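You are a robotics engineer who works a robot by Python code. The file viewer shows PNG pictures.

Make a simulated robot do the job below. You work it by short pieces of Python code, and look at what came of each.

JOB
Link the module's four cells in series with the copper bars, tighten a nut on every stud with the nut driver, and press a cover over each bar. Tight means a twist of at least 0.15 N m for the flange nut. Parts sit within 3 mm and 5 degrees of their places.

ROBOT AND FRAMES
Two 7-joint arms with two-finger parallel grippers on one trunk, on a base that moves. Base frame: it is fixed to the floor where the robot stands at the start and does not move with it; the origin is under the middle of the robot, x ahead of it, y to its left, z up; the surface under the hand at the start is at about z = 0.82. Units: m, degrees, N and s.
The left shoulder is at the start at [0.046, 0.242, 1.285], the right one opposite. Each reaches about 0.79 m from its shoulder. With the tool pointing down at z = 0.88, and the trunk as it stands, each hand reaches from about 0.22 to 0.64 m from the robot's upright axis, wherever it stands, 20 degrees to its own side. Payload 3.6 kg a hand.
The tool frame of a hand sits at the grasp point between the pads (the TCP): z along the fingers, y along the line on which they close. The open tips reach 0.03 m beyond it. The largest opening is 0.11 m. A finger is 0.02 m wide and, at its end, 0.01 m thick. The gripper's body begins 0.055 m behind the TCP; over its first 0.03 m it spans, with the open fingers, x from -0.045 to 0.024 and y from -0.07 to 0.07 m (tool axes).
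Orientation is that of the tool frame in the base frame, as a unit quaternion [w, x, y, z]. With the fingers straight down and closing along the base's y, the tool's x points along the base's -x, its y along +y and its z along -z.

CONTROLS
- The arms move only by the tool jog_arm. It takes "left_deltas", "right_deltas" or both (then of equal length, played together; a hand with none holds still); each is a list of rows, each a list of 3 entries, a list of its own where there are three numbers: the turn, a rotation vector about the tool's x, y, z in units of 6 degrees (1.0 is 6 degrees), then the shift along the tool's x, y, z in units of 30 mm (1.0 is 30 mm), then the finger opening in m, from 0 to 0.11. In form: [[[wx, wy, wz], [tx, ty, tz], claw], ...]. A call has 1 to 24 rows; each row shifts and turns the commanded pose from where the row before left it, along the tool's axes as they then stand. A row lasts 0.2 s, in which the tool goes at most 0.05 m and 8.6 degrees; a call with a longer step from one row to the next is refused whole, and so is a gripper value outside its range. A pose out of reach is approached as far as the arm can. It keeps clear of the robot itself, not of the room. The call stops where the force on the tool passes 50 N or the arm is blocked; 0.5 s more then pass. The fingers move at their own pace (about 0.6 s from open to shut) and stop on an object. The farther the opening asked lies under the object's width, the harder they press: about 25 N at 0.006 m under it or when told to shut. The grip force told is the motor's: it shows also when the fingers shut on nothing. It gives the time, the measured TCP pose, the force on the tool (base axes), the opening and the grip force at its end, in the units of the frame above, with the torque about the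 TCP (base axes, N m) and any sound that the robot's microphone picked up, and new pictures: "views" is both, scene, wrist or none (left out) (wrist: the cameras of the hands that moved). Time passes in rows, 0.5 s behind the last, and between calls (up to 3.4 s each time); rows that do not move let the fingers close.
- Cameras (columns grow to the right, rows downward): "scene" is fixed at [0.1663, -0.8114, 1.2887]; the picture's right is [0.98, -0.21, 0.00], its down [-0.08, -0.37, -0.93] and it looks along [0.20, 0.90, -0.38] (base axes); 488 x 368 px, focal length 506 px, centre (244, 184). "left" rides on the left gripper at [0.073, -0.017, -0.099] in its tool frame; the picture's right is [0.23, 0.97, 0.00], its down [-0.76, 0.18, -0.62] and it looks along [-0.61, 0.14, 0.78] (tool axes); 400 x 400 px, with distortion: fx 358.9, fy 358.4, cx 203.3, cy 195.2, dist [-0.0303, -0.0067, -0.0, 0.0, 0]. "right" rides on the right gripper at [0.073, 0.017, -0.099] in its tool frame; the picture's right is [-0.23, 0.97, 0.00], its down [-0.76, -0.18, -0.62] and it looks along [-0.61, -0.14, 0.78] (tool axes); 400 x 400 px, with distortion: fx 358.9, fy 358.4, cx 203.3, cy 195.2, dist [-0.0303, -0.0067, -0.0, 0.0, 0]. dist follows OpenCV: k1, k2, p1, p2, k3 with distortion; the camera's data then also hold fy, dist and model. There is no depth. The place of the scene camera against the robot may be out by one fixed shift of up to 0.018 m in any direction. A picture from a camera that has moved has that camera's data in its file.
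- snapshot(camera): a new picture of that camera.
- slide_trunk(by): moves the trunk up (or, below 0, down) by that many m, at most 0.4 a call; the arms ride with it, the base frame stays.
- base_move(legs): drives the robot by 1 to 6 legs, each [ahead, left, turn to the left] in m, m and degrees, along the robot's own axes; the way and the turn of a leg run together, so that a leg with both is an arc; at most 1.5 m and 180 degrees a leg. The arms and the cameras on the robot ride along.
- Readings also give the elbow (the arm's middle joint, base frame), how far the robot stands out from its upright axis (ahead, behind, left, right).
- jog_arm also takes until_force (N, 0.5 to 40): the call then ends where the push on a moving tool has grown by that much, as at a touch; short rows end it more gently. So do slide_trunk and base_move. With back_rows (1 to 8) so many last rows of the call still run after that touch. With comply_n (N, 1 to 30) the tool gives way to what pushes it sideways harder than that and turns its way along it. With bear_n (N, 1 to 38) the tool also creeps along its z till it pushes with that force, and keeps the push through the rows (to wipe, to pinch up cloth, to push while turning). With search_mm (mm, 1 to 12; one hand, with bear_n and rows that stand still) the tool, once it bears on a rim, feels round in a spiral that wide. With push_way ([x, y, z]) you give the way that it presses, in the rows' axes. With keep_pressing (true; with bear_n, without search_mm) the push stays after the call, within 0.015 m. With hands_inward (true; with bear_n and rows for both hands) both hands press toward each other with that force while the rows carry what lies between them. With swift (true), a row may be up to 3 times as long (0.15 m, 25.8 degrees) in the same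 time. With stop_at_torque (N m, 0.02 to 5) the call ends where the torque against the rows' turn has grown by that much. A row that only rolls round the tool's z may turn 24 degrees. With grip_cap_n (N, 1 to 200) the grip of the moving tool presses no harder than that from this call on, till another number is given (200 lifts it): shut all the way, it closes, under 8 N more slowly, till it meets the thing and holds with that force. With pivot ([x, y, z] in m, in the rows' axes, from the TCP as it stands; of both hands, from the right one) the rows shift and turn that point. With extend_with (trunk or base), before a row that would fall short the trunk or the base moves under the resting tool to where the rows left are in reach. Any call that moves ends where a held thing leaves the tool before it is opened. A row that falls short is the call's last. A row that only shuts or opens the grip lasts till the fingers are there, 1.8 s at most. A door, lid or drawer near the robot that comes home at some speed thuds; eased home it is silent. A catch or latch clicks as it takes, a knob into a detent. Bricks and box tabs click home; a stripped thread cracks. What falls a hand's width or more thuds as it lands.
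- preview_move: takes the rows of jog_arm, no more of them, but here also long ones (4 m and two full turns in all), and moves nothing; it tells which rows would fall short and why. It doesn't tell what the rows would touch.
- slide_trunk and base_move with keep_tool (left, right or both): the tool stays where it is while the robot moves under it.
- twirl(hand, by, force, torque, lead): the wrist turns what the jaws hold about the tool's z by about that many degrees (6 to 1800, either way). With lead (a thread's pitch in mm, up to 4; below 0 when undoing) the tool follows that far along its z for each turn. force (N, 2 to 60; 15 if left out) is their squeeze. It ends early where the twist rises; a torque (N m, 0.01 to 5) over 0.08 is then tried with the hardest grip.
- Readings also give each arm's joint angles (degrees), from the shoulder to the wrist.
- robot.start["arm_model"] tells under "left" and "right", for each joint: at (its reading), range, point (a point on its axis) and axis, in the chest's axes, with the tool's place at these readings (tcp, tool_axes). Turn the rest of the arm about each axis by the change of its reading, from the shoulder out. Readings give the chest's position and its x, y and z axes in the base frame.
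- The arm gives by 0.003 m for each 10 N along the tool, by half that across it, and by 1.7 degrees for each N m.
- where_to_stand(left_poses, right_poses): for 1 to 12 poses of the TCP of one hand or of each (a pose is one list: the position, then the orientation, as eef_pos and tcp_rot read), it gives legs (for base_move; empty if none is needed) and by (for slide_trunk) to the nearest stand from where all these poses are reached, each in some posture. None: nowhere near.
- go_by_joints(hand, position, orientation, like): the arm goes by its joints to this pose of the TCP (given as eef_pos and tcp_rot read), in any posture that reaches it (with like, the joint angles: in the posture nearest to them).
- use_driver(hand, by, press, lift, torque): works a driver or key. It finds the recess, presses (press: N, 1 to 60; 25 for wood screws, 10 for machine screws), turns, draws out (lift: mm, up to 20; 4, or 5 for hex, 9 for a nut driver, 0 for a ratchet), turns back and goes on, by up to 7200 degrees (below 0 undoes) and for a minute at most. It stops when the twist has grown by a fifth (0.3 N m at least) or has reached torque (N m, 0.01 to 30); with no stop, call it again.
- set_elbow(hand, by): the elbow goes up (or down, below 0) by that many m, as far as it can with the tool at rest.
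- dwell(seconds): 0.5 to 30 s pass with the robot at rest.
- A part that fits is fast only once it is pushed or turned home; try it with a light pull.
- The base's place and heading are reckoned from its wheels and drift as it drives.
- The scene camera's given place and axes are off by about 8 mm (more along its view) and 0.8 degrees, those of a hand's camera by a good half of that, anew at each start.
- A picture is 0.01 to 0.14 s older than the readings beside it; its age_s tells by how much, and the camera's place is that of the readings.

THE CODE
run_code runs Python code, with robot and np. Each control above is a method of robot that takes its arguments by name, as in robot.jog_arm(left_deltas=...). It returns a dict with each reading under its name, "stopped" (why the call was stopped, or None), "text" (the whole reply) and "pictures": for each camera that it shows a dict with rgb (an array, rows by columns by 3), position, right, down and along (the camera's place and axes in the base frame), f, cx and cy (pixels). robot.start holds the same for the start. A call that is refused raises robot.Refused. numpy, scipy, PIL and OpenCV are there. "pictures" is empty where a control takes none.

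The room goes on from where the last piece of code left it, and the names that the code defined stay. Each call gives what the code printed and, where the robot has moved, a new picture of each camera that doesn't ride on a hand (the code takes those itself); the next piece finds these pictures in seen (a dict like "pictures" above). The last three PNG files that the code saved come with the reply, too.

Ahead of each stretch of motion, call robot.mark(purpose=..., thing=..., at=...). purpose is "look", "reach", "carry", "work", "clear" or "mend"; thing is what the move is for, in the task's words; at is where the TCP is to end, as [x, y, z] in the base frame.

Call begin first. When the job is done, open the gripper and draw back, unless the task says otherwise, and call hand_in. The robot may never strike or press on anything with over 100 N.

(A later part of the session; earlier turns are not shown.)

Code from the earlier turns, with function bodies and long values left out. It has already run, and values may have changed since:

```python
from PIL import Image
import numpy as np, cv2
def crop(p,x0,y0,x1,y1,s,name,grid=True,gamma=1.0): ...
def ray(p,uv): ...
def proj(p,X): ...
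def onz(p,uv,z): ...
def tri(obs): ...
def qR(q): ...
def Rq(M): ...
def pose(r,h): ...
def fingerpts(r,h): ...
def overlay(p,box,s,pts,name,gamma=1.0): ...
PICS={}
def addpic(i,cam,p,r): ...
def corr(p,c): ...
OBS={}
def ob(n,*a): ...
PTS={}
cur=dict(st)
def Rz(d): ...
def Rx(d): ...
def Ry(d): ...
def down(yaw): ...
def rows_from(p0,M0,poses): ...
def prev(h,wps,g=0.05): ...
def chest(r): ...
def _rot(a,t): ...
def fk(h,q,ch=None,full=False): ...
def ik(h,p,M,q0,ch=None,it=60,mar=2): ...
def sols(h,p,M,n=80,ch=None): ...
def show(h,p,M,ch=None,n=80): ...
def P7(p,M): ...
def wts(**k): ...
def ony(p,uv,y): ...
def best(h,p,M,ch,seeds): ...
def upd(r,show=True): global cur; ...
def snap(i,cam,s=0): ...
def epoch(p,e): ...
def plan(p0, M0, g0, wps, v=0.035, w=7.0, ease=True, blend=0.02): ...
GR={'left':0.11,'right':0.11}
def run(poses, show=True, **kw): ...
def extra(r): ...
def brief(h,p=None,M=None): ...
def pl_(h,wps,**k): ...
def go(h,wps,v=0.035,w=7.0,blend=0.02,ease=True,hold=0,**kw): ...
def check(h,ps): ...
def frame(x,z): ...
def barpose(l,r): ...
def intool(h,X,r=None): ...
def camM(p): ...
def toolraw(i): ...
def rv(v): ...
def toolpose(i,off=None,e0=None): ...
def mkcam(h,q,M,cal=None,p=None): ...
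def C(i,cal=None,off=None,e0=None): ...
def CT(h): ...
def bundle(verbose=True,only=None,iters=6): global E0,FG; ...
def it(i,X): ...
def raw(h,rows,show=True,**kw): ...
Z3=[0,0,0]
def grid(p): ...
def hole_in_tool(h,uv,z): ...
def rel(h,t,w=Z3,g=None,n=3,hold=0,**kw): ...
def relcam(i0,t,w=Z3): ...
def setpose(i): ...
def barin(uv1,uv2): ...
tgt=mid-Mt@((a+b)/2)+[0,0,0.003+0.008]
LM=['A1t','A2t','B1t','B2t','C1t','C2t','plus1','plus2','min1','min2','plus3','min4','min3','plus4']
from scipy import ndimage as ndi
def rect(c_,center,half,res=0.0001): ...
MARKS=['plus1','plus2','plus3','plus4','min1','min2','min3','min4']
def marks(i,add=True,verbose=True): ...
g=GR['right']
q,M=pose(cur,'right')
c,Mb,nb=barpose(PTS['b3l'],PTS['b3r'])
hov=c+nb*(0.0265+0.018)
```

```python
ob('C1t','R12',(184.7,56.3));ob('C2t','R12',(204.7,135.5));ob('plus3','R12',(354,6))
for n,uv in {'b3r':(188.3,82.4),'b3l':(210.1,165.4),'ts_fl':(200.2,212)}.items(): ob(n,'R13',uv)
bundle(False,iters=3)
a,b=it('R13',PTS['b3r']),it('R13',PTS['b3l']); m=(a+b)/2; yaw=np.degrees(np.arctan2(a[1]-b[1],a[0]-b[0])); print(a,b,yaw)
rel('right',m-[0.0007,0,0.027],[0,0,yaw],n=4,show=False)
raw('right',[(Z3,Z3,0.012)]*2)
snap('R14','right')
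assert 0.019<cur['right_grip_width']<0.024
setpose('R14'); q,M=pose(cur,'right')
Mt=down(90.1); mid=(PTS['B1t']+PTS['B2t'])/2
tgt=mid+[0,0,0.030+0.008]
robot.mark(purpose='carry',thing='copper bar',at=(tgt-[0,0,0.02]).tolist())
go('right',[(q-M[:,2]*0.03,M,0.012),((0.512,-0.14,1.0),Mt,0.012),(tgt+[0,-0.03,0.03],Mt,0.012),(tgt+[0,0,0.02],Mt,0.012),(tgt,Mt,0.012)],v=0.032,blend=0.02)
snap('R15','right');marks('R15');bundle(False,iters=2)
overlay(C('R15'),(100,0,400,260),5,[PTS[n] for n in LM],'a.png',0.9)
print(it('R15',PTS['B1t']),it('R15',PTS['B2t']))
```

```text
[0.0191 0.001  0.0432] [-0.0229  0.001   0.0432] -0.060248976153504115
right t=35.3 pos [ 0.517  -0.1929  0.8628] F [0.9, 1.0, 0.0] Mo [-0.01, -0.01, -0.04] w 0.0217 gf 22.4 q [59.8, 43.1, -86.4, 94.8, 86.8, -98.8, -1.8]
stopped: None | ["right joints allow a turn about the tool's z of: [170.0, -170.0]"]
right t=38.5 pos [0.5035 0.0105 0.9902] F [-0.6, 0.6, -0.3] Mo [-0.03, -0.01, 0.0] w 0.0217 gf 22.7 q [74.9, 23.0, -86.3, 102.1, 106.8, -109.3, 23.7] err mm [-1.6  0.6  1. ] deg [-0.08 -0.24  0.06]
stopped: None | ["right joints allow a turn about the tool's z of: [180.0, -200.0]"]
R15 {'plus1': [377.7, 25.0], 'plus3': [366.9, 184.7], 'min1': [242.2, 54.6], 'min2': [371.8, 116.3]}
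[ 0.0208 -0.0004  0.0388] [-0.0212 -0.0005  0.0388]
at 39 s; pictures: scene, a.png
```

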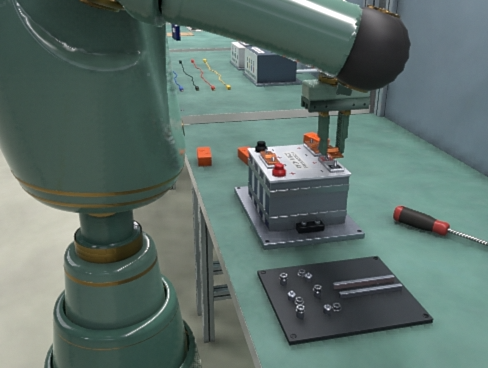

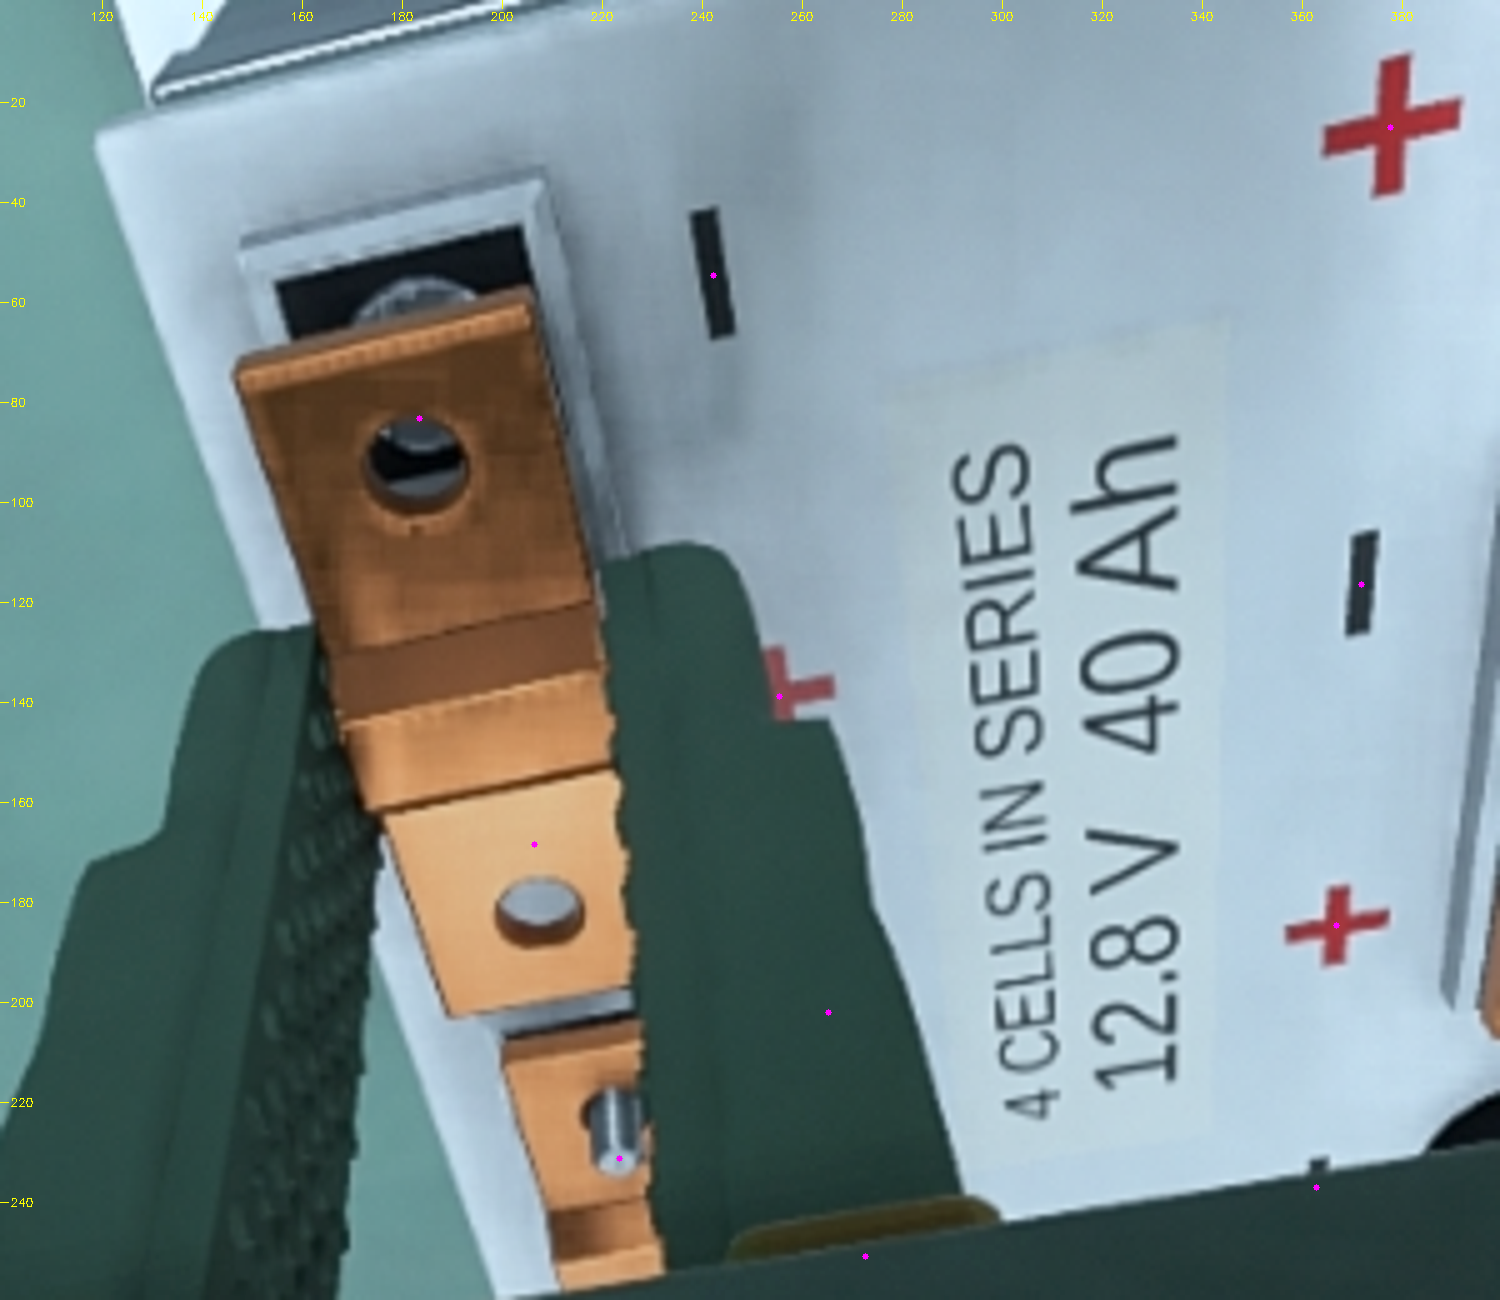

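```python
ob('C1t','R15',(222.8,231.5))
a,b=[hole_in_tool('right',uv,0.0262) for uv in((182.8,92.5),(207.6,182))]; print(a,b)
d=(it('R15',PTS['B1t'])+it('R15',PTS['B2t'])-a-b)/2; print(d)
g=GR['right']
raw('right',[(Z3,[d[0]*.7,d[1]*.7,0.003],g),(Z3,[d[0]*.3,d[1]*.3,0.003],g)]+[(Z3,[0,0,0.004],g)]*3+[(Z3,[0,0,0.002],g)]*4,until_force=6)
snap('R16','right'); marks('R16'); bundle(False,iters=2)
print(toolpose('R16')[0],it('R16',PTS['B1p']),it('R16',PTS['B2p']))
overlay(C('R16'),(100,0,400,260),4,[PTS[n] for n in LM],'a.png',0.9)
```

```text
[0.0222 0.0001 0.0262] [-0.0198  0.0002  0.0262]
[-0.0014 -0.0006  0.0126]
right t=40.8 pos [0.5046 0.013  0.9712] F [-0.7, -0.5, 1.2] Mo [0.02, 0.0, -0.05] w 0.0217 gf 22.6 q [72.5, 22.3, -86.7, 100.1, 103.5, -107.5, 21.8]
stopped: stopped in row 9 (right hand): the force on the tool changed by as much as was asked; the commanded pose now lies on the row's line, as far along as the tool got | ["right joints allow a turn about the tool's z of: [150.0, -200.0]", "stopped in row 9 (right hand): the force on the tool changed by as much as was asked; the commanded pose now lies on the row's line, as far along as the tool got"]
R16 {'plus3': [383.4, 204.7], 'min1': [249.2, 65.3], 'min2': [391.6, 132.5]}
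[0.5055 0.0116 0.9707] [0.0228 0.0008 0.0308] [-0.0192  0.0008  0.0308]
at 41 s; pictures: scene, a.png
```

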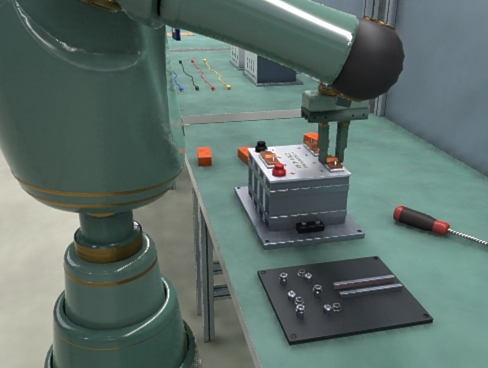

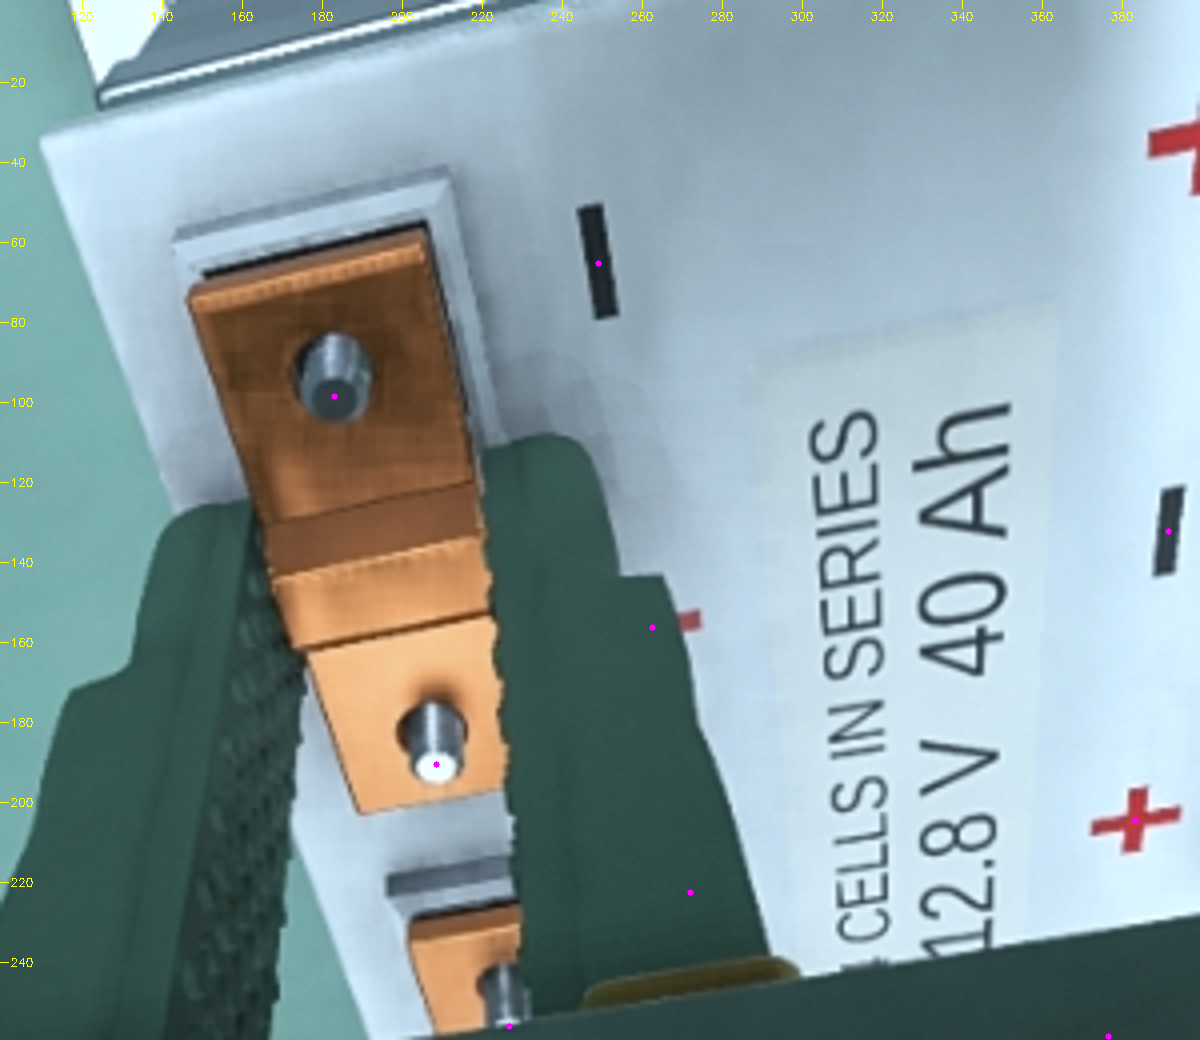

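```python
ob('B1t','R16',(183.5,99));ob('B2t','R16',(208.3,191.2));bundle(False,iters=2)
def topview(i,center,half=0.012,res=0.00006,gamma=0.8,tick=0.002):
    im,g=rect(C(i) if isinstance(i,str) else i,np.array(center),half,res)
    im=np.ascontiguousarray((255*(im/255.)**gamma).astype(np.uint8)); n=len(g); c=n//2
    for k in range(-int(half/tick),int(half/tick)+1):
        a=int(round(c+k*tick/res))
        cv2.circle(im,(a,c),1,(255,255,0),-1); cv2.circle(im,(c,a),1,(255,255,0),-1)
    return im   # rows = +x (down), cols = +y (right)
ims=[topview(i,PTS[n]) for i,n in[('R3','n5'),('R3','n6'),('R2','n3'),('R8','n4'),('R0','n1'),('R0','n2')]]
Image.fromarray(np.vstack([np.hstack(ims[:3]),np.hstack(ims[3:])])).save('a.png')
for uv in [(174.7,143.5),(220,133.5)]: print(hole_in_tool('right',uv,0.022),hole_in_tool('right',uv,0.024))
```

```text
[ 0.0044 -0.0077  0.022 ] [ 0.0033 -0.0081  0.024 ]
[0.0048 0.0104 0.022 ] [0.0037 0.0103 0.024 ]
at 41 s; pictures: a.png
```

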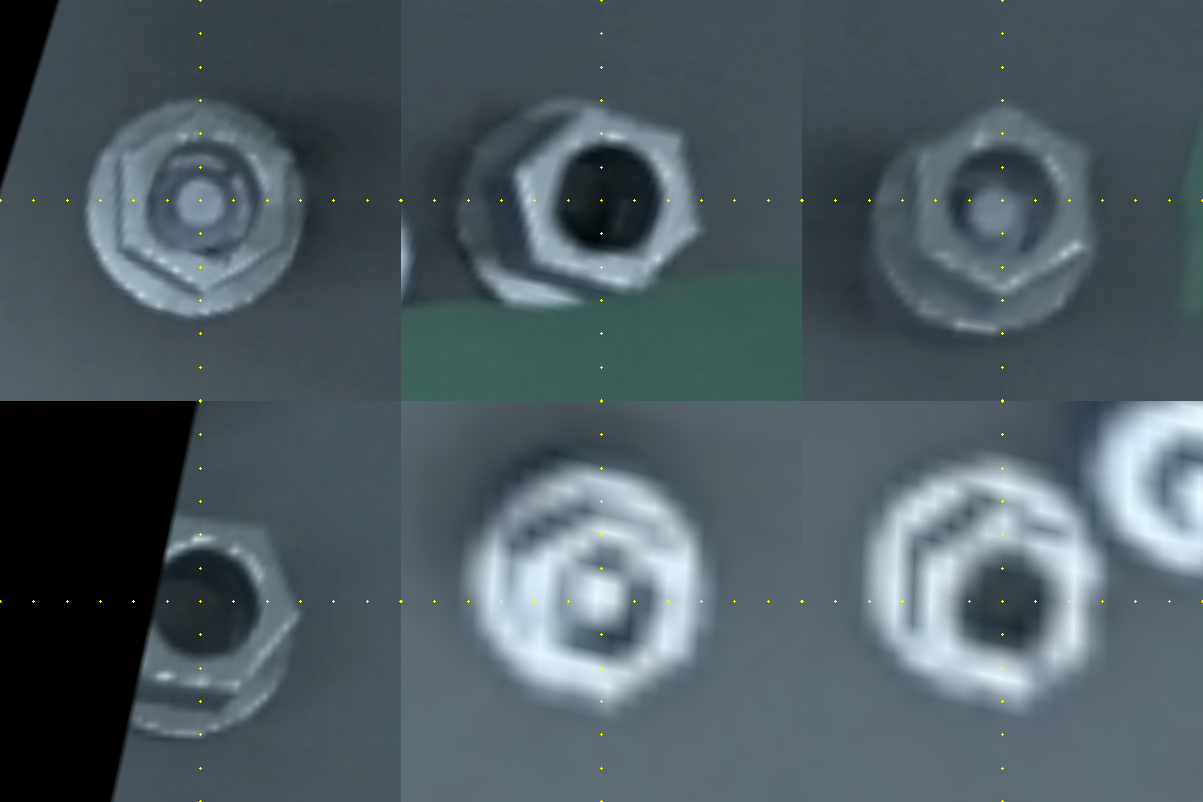

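```python
setpose('R16'); q,M=pose(cur,'right')
robot.mark(purpose='clear',thing='copper bar',at=(q+[0,0,0.04]).tolist())
GR['right']=0.030
run({'right':[(q,M,0.030)]*2+plan(q,M,0.030,[(q+[0,0,0.045],M,0.030)],v=0.02)},False)
snap('R17','right')
N=PTS['n5']; hov=N+[0,0,0.0265+0.014]; Mn=down(120)
robot.mark(purpose='reach',thing='flange nut',at=(N+[0,0,0.0265]).tolist())
go('right',[((0.47,-0.09,1.015),down(100),0.026),(hov+[0,0,0.05],Mn,0.022),(hov,Mn,0.022)],v=0.035,blend=0.03)
snap('R18','right')
overlay(C('R18'),(0,0,400,260),4,[PTS[n] for n in['n1','n2','n3','ts_fl','n5','n6','n4','p6']],'a.png',0.8)
marks('R17');overlay(C('R17'),(100,0,400,260),4,[PTS[n] for n in LM],'b.png',0.9)
```

```text
right t=45.3 pos [ 0.3964 -0.2293  0.8811] F [1.4, 0.2, 0.2] Mo [0.02, 0.0, 0.01] w 0.0224 gf 0.0 q [47.9, 66.9, -82.1, 121.8, 79.7, -83.9, -36.3] err mm [-1.  -0.7 -2.4] deg [0.11 0.2  0.35]
stopped: None | ["right joints allow a turn about the tool's z of: [210.0, -130.0]"]
R17 {'plus3': [352.8, 155.3], 'min1': [238.5, 32.8], 'min2': [355.1, 90.4], 'min4': [350.6, 206.7]}
at 45 s; pictures: scene, a.png, b.png
```

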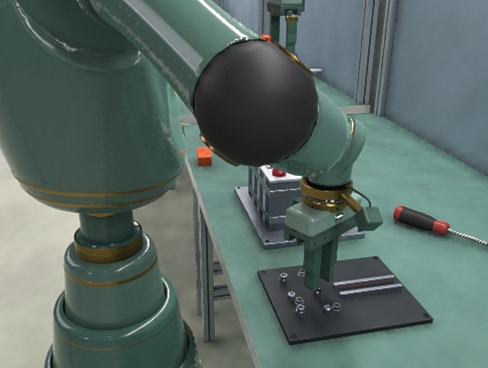

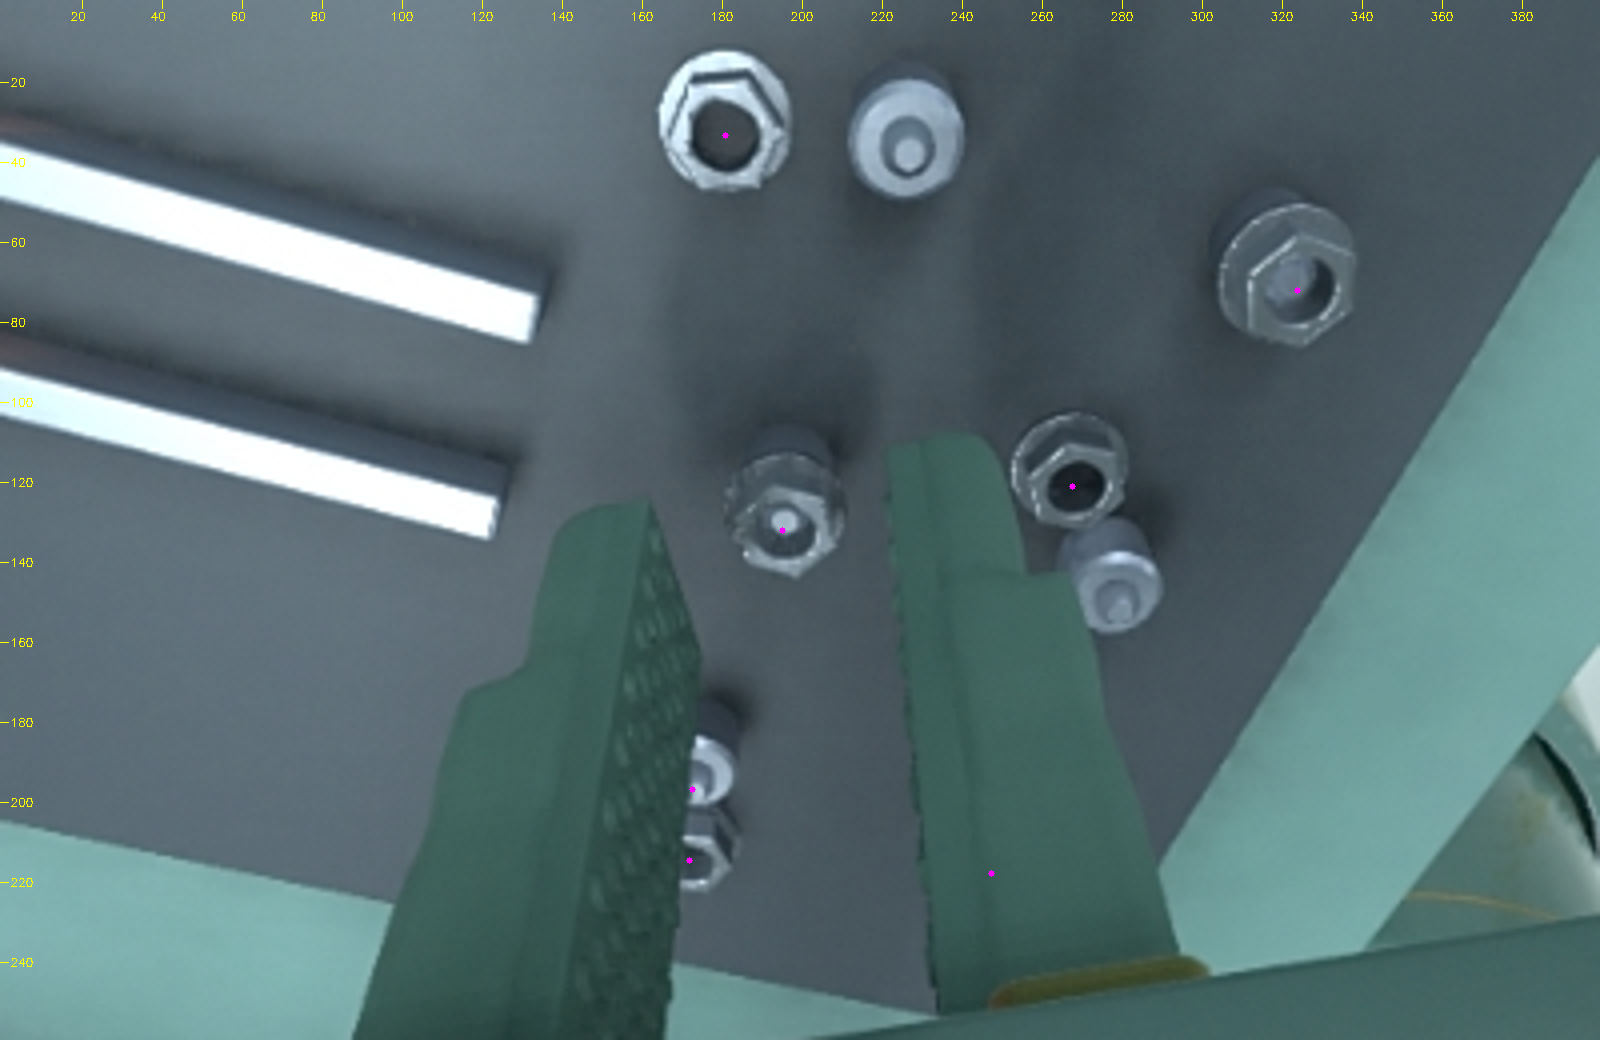

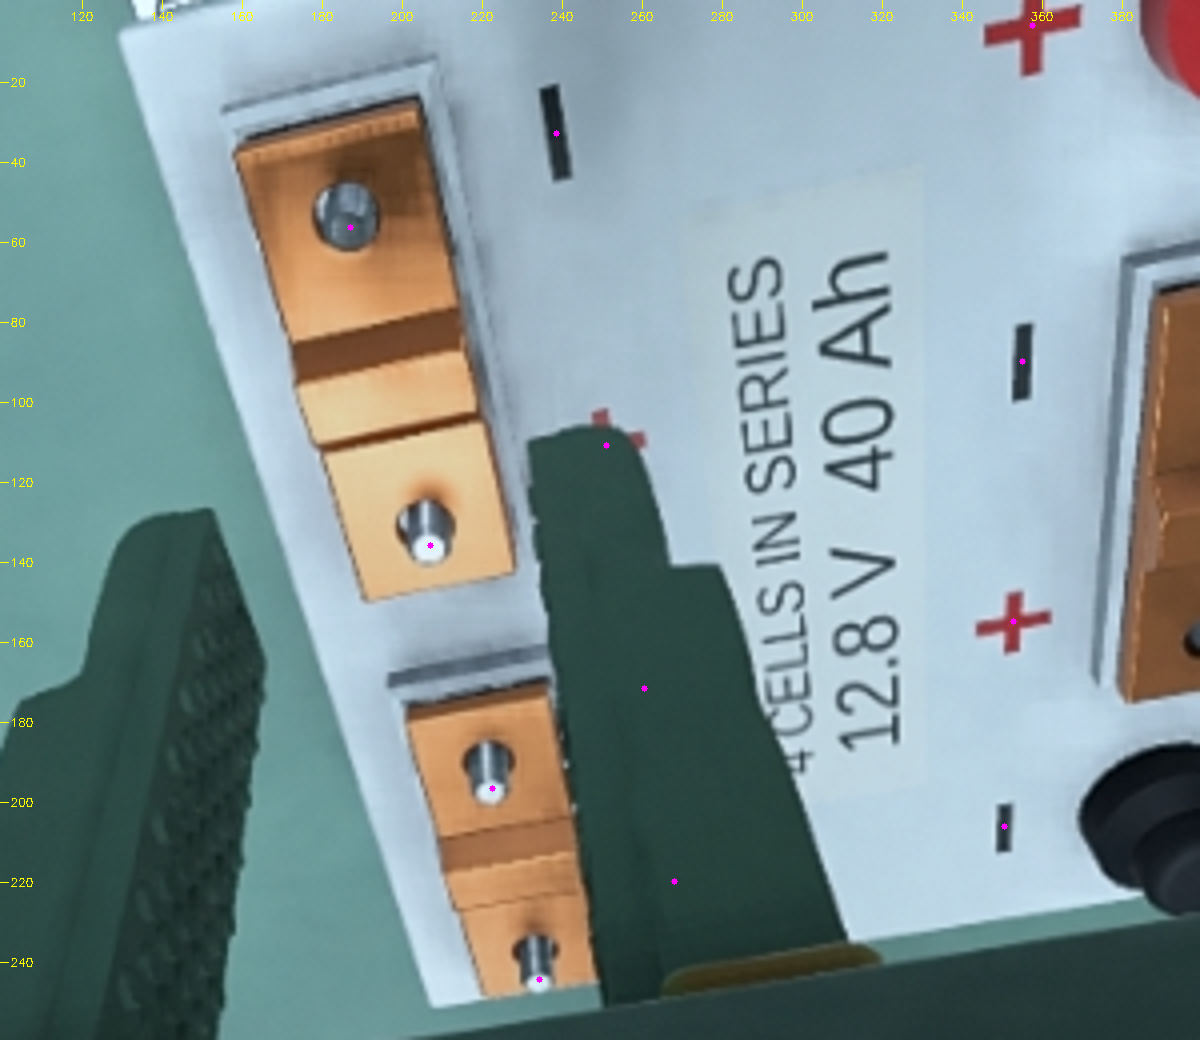

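```python
for n,uv in {'B1t':(186.7,57),'B2t':(206.7,136.5),'C1t':(222.3,197.5),'C2t':(234.3,245.2)}.items(): ob(n,'R17',uv)
crop(PICS['R18'][1],160,5,345,165,8,'a.png',gamma=0.7)
```

```text
at 45 s; pictures: a.png
```

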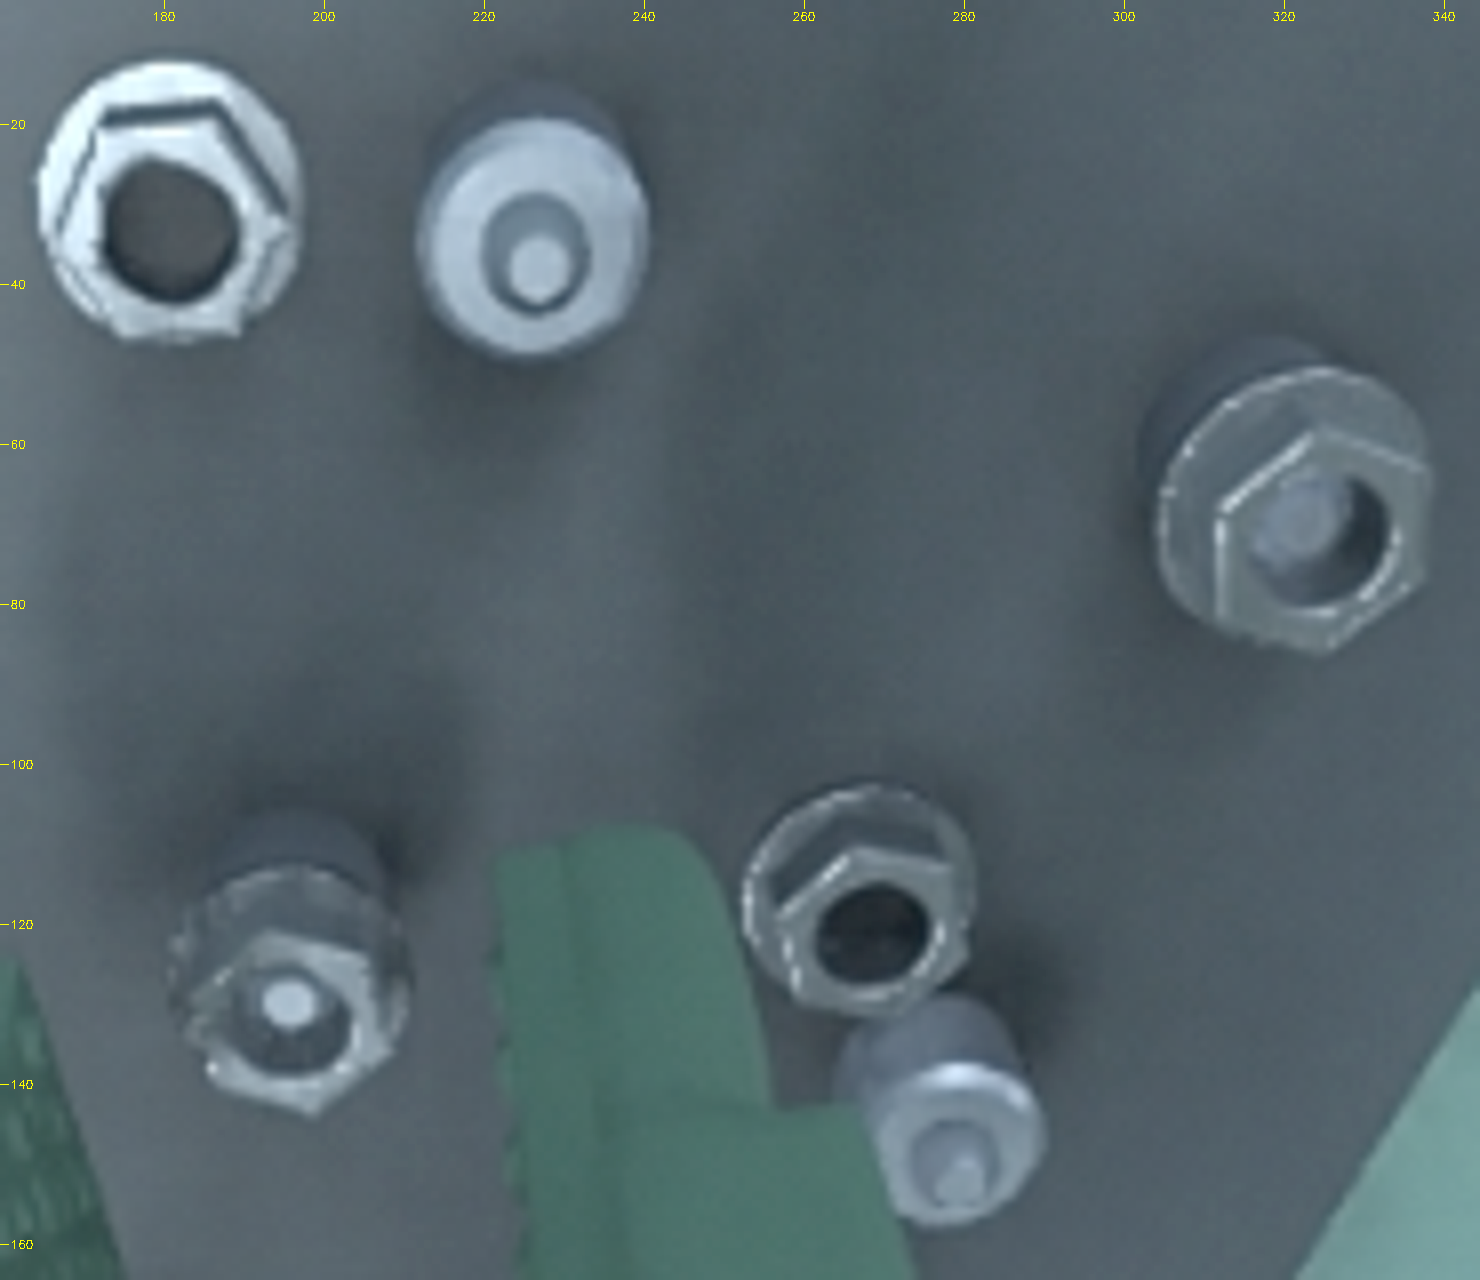

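```python
for n,uv in {'n4':(181,33.3),'n1':(324.8,72),'n2':(268.6,121.3),'n5':(195.8,132.3),'p4':(226.8,37.8),'p2':(279.8,152),'p5':(195.7,130)}.items(): ob(n,'R18',uv)
ob('p4','R0',(297.3,66.6));ob('p2','R0',(333,21.8));ob('p5','R3',(269.3,38.2),'R8',(386.7,91.3))
bundle(only=['n','p2','p4','p5','p6','B1'],iters=3)
a=it('R18',PTS['n5']);print(a)
rel('right',a-[0,0,0.0268],n=4)
snap('R19','right')
overlay(C('R19'),(140,70,300,200),8,[PTS[n] for n in['n5','n2']],'a.png',0.7)
```

```text
scene [-16.1096   8.9278   2.3398] [-1.477   0.6845 -0.1312] sd [1.5 1.3 1.5]
left [-0.2598 -5.4163 -0.2251] [-0.2671 -0.301  -0.5551] sd [0.5 0.5 0.7]
right [ 1.7294  0.5501 -0.1483] [-0.2988  0.3438 -0.0167] sd [0.3 0.4 0.6]
FG [0.0097 0.0299 0.001 ] E0 [ 0.0017 -0.001   0.0009] cost 47.7 finger res 1.2
big: []
off {'R6': [-0.8, -0.4, -0.5], 'R7': [0.4, -0.1, 0.4], 'R11': [-0.3, 0.6, 0.3], 'R18': [0.2, 0.1, -0.1]}
n1 [ 0.3573 -0.2688  0.8433] [0.4 0.4 0.9]
n2 [ 0.3659 -0.2385  0.8332] [0.4 0.5 1. ]
n3 [ 0.3572 -0.1887  0.8433] [0.4 0.5 1. ]
n4 [ 0.4137 -0.2633  0.8335] [0.3 0.4 0.9]
n5 [ 0.3973 -0.2286  0.843 ] [0.3 0.4 0.8]
n6 [ 0.3935 -0.1698  0.8326] [0.3 0.5 0.9]
B1p [ 0.5049 -0.0112  0.9399] [0.3 0.3 0.7]
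B1t [ 0.5049 -0.0112  0.9516] [0.3 0.3 0.7]
p6 [ 0.3973 -0.1886  0.8403] [0.3 0.4 0.9]
p4 [ 0.3972 -0.2685  0.8397] [0.4 0.5 1.4]
p2 [ 0.3572 -0.2288  0.8403] [0.4 0.5 1.1]
p5 [ 0.3974 -0.2286  0.8411] [0.3 0.4 0.9]
[-0.001  -0.0007  0.0378]
right t=46.4 pos [ 0.3975 -0.2273  0.8702] F [-0.1, 0.2, -0.1] Mo [0.02, -0.02, 0.02] w 0.0224 gf 0.0 q [46.9, 65.8, -82.4, 120.2, 78.2, -82.8, -36.8]
stopped: None | ["right joints allow a turn about the tool's z of: [210.0, -130.0]"]
at 46 s; pictures: scene, a.png
```

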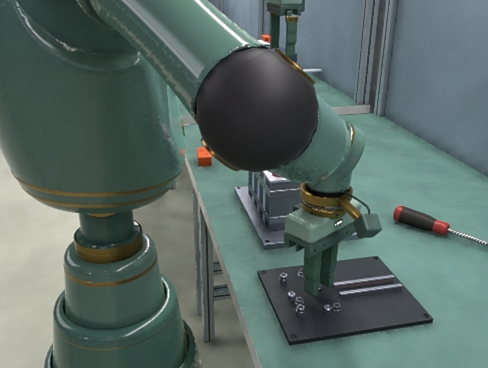

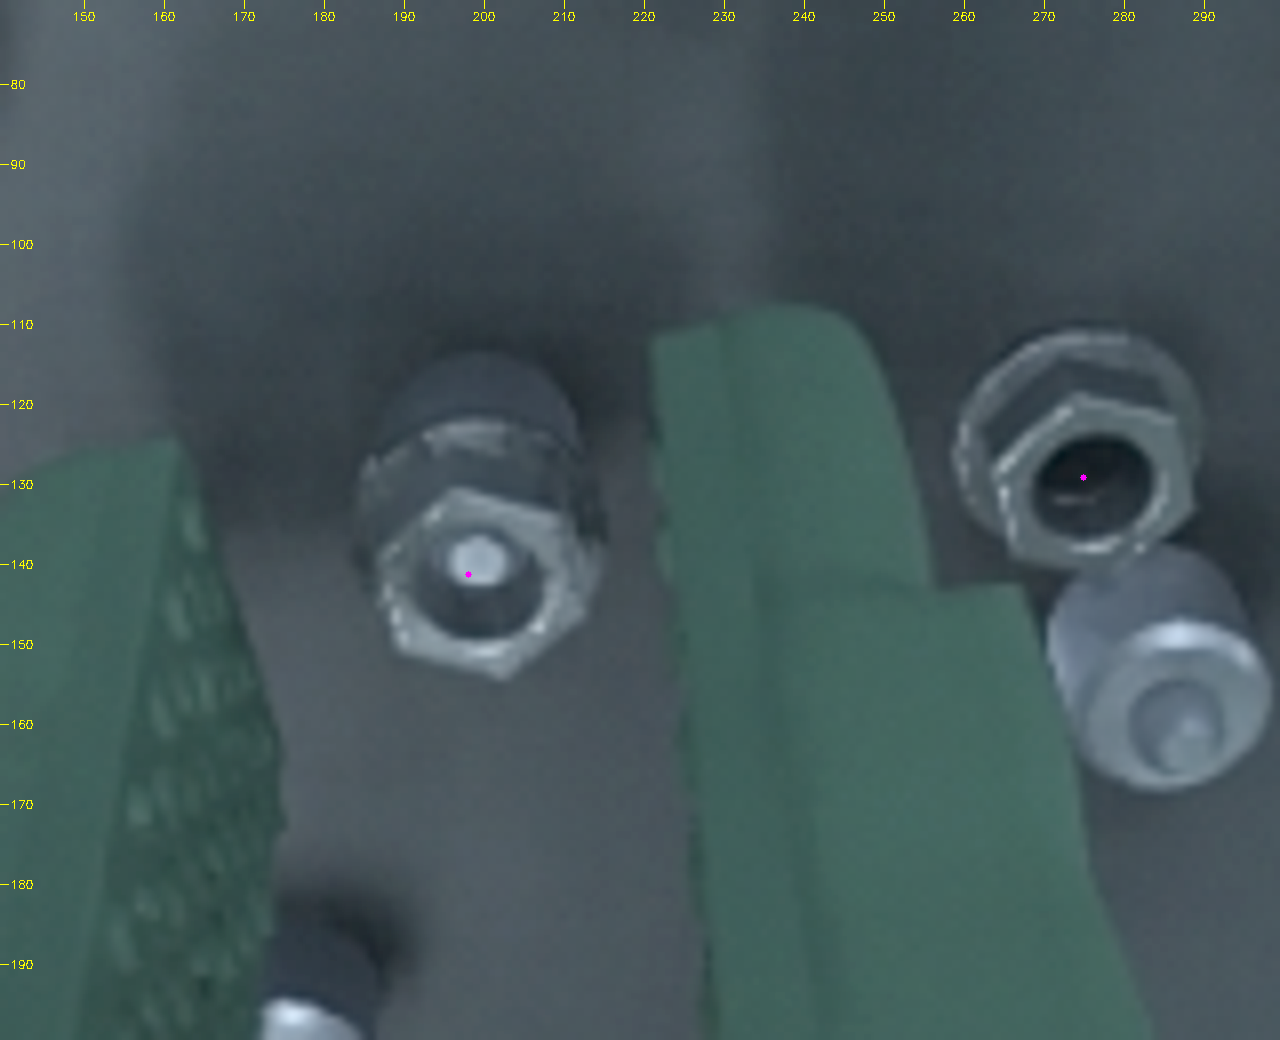

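```python
for n,uv in {'n2':(276.2,130.5),'n5':(199.4,142.3),'p2':(288,163.2),'p5':(199.2,139.4)}.items(): ob(n,'R19',uv)
bundle(False,iters=2); print(it('R19',PTS['n5']))
raw('right',[(Z3,Z3,0.0)]*2)
snap('R20','right')
overlay(C('R20'),(140,70,300,200),8,[PTS[n] for n in['n5','n2']],'a.png',0.7)
```

```text
[-0.0003  0.0011  0.0274]
right t=47.2 pos [ 0.3991 -0.2266  0.8737] F [-0.4, -2.7, 4.5] Mo [-0.09, 0.04, 0.01] w 0.0104 gf 0.3 q [47.3, 65.8, -82.3, 120.5, 78.8, -83.6, -36.3]
stopped: stopped in row 1 (right hand): the force on the tool passed its limit at 89 N (the readings are from after the stop); the commanded pose is now the measured one | ["right joints allow a turn about the tool's z of: [210.0, -130.0]", 'stops so far: 1, the hardest at 89 N', 'stopped in row 1 (right hand): the force on the tool passed its limit at 89 N (the readings are from after the stop); the commanded pose is now the measured one']
at 47 s; hardest force stop 89 N; pictures: scene, a.png
```

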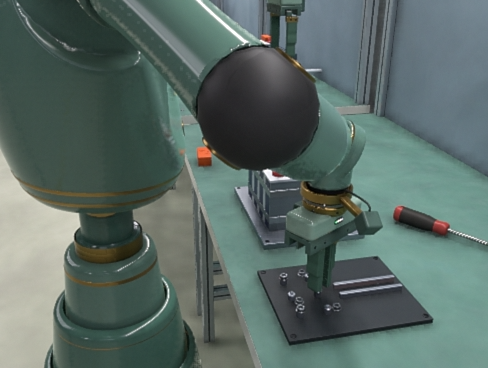

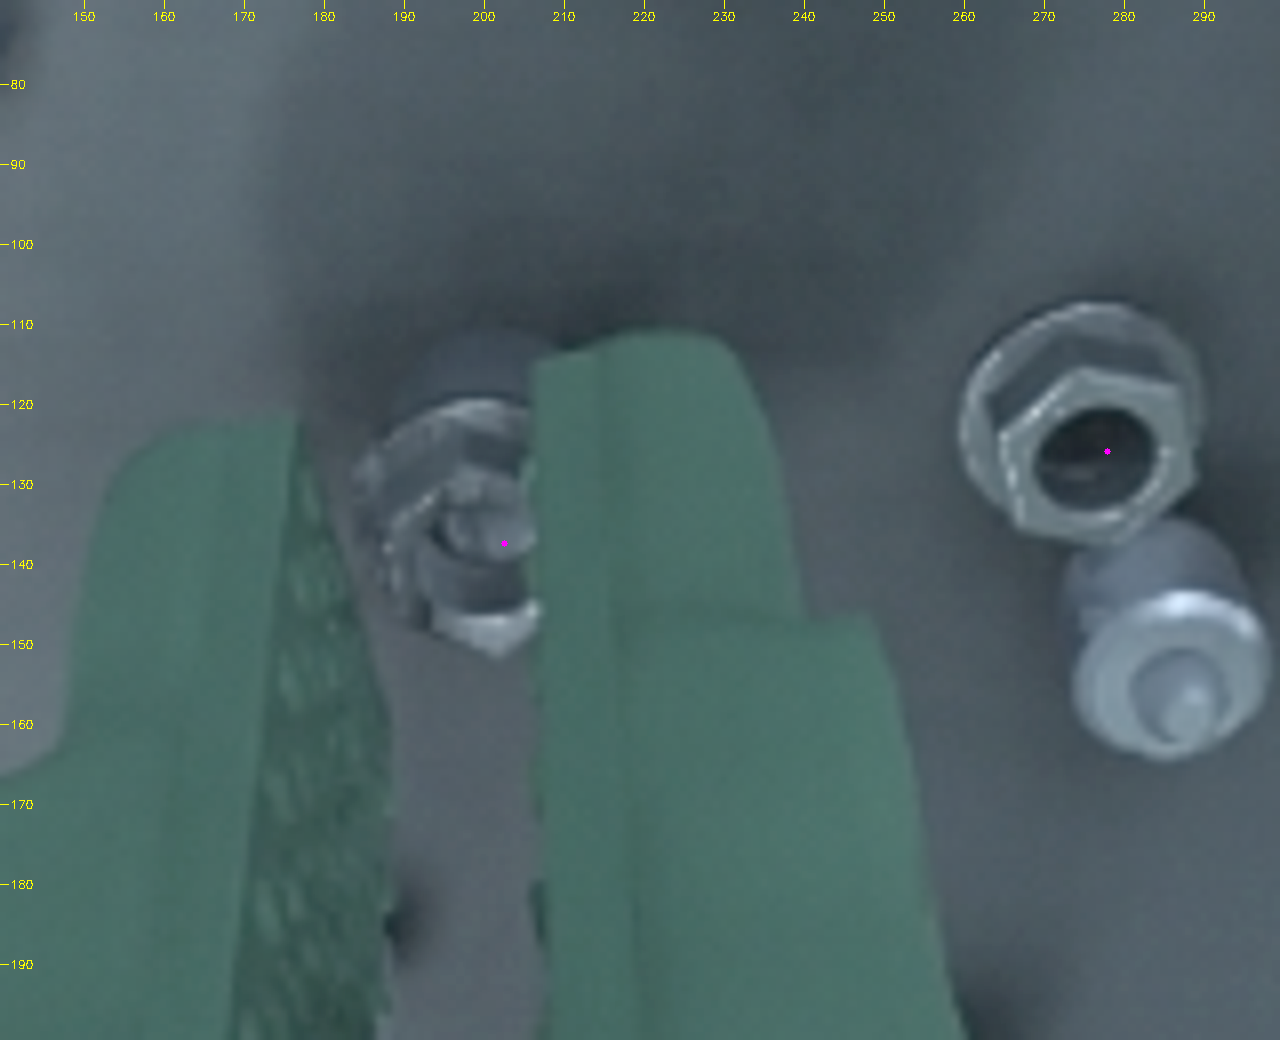

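```python
robot.mark(purpose='mend',thing='flange nut',at=(PTS['n5']+[0,0,0.0265]).tolist())
raw('right',[(Z3,Z3,0.020)])
snap('R21','right')
overlay(C('R21'),(140,20,350,200),7,[PTS[n] for n in['n5','n2','n4','p4','p2','n1']],'a.png',0.7)
```

```text
right t=48.2 pos [ 0.3995 -0.2268  0.8733] F [-0.1, 0.3, 0.7] Mo [0.0, -0.01, -0.04] w 0.0201 gf 0.2 q [47.3, 65.8, -82.3, 120.4, 78.8, -83.5, -36.5]
stopped: None | ["right joints allow a turn about the tool's z of: [210.0, -130.0]", 'stops so far: 1, the hardest at 89 N']
at 48 s; pictures: scene, a.png
```

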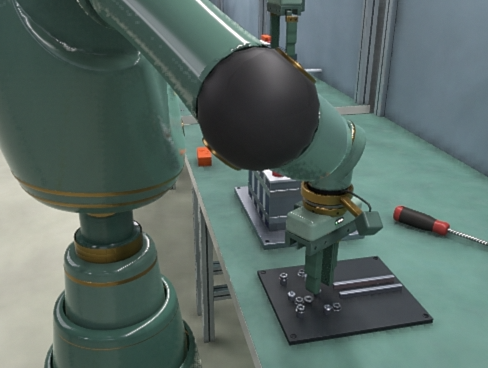

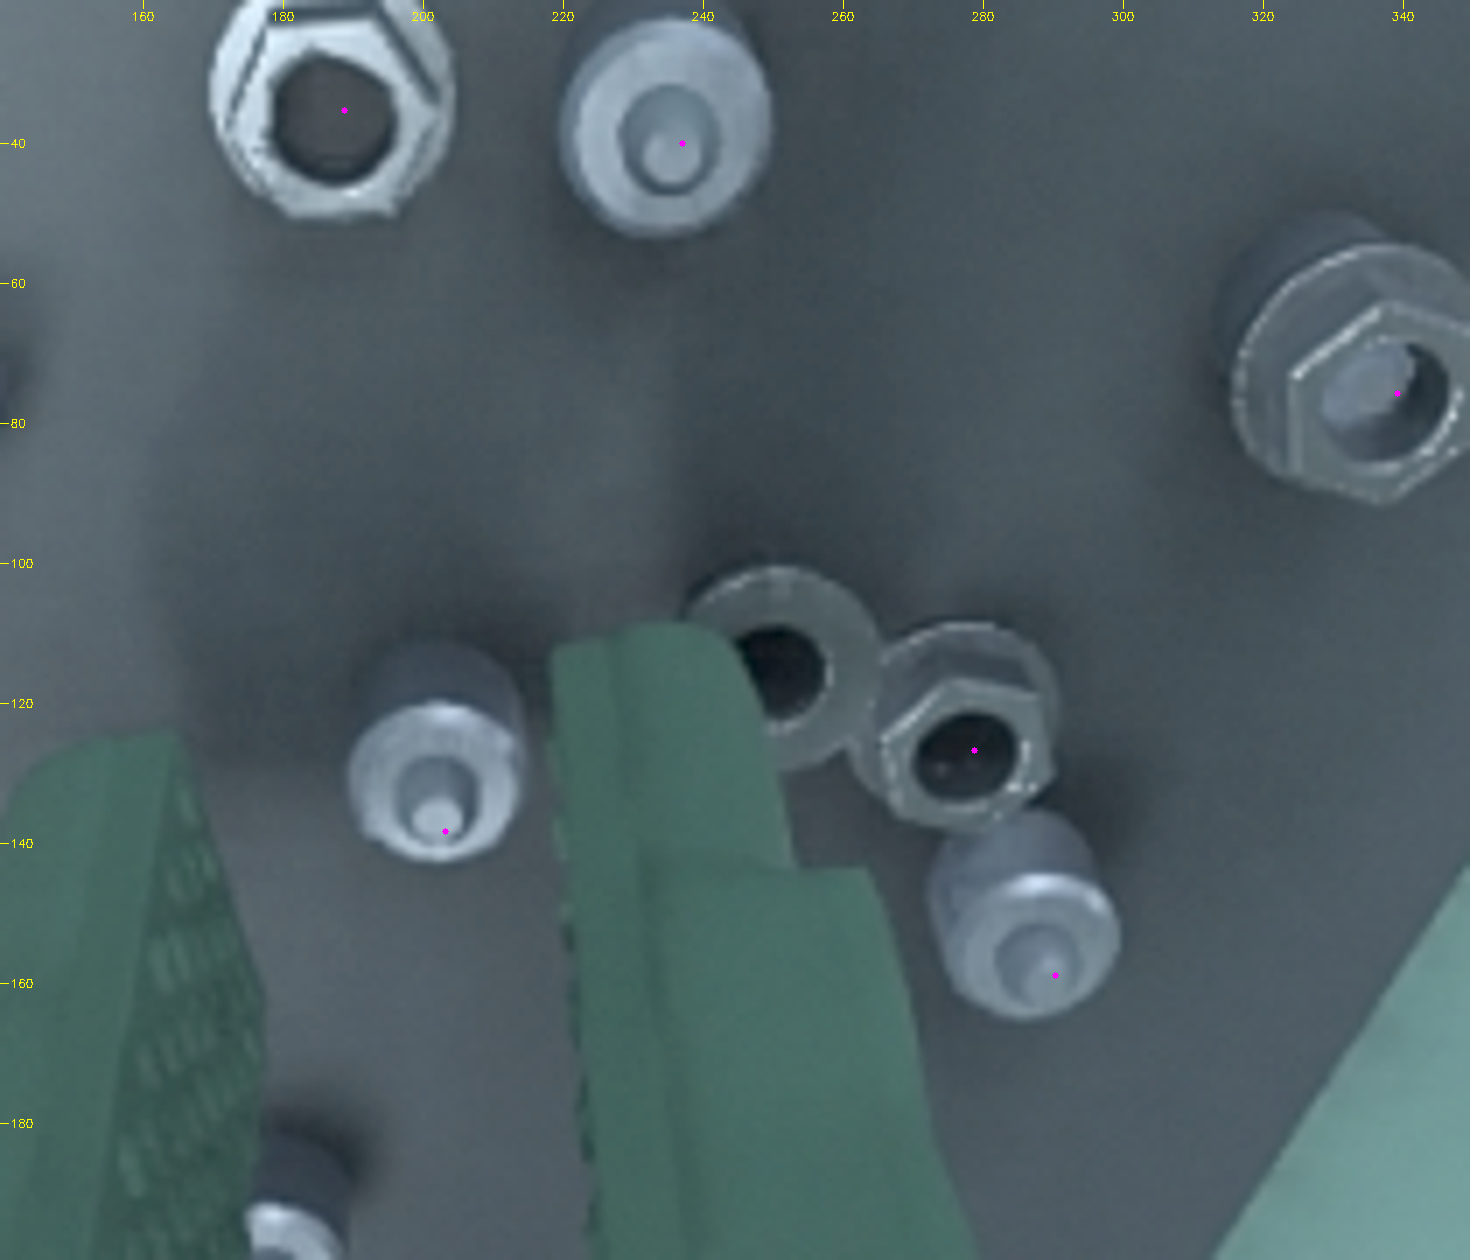

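```python
OBS['n5old']=OBS.pop('n5');PTS['n5old']=PTS.pop('n5')
for n,uv in {'n4':(187.3,36.6),'p4':(235.5,41.4),'n1':(337.8,76.8),'p5':(202,136.5)}.items(): ob(n,'R21',uv)
bundle(False,iters=2)
print('n2 now',onz(C('R21'),(277.6,127.7),0.8332),PTS['n2'],'flipped',onz(C('R21'),(250.5,115.5),0.8332))
setpose('R21'); q,M=pose(cur,'right')
Mn=down(131); N=PTS['n6']; hov=N-Mn[:,0]*0.0015+[0,0,0.030+0.012]
robot.mark(purpose='reach',thing='flange nut',at=(N+[0,0,0.025]).tolist())
go('right',[(q+[0,0,0.018],M,0.020),(hov+[0,0,0.014],Mn,0.020),(hov,Mn,0.020)],v=0.018,blend=0.008)
snap('R22','right')
overlay(C('R22'),(140,20,350,200),7,[PTS[n] for n in['n6','p6','p5','n3','p2']],'a.png',0.7)
```

```text
n2 now [ 0.3657 -0.2383  0.8332] [ 0.3659 -0.2385  0.8335] flipped [ 0.3792 -0.2402  0.8332]
right t=50.2 pos [ 0.3901 -0.1673  0.8742] F [0.1, 0.0, 0.7] Mo [0.02, -0.03, 0.0] w 0.0201 gf 0.0 q [48.3, 57.2, -84.2, 122.9, 78.1, -90.9, -34.9] err mm [-2.3  1.4 -0.7] deg [0.25 0.27 0.23]
stopped: None | ["right joints allow a turn about the tool's z of: [210.0, -140.0]", 'stops so far: 1, the hardest at 89 N']
at 50 s; pictures: scene, a.png
```

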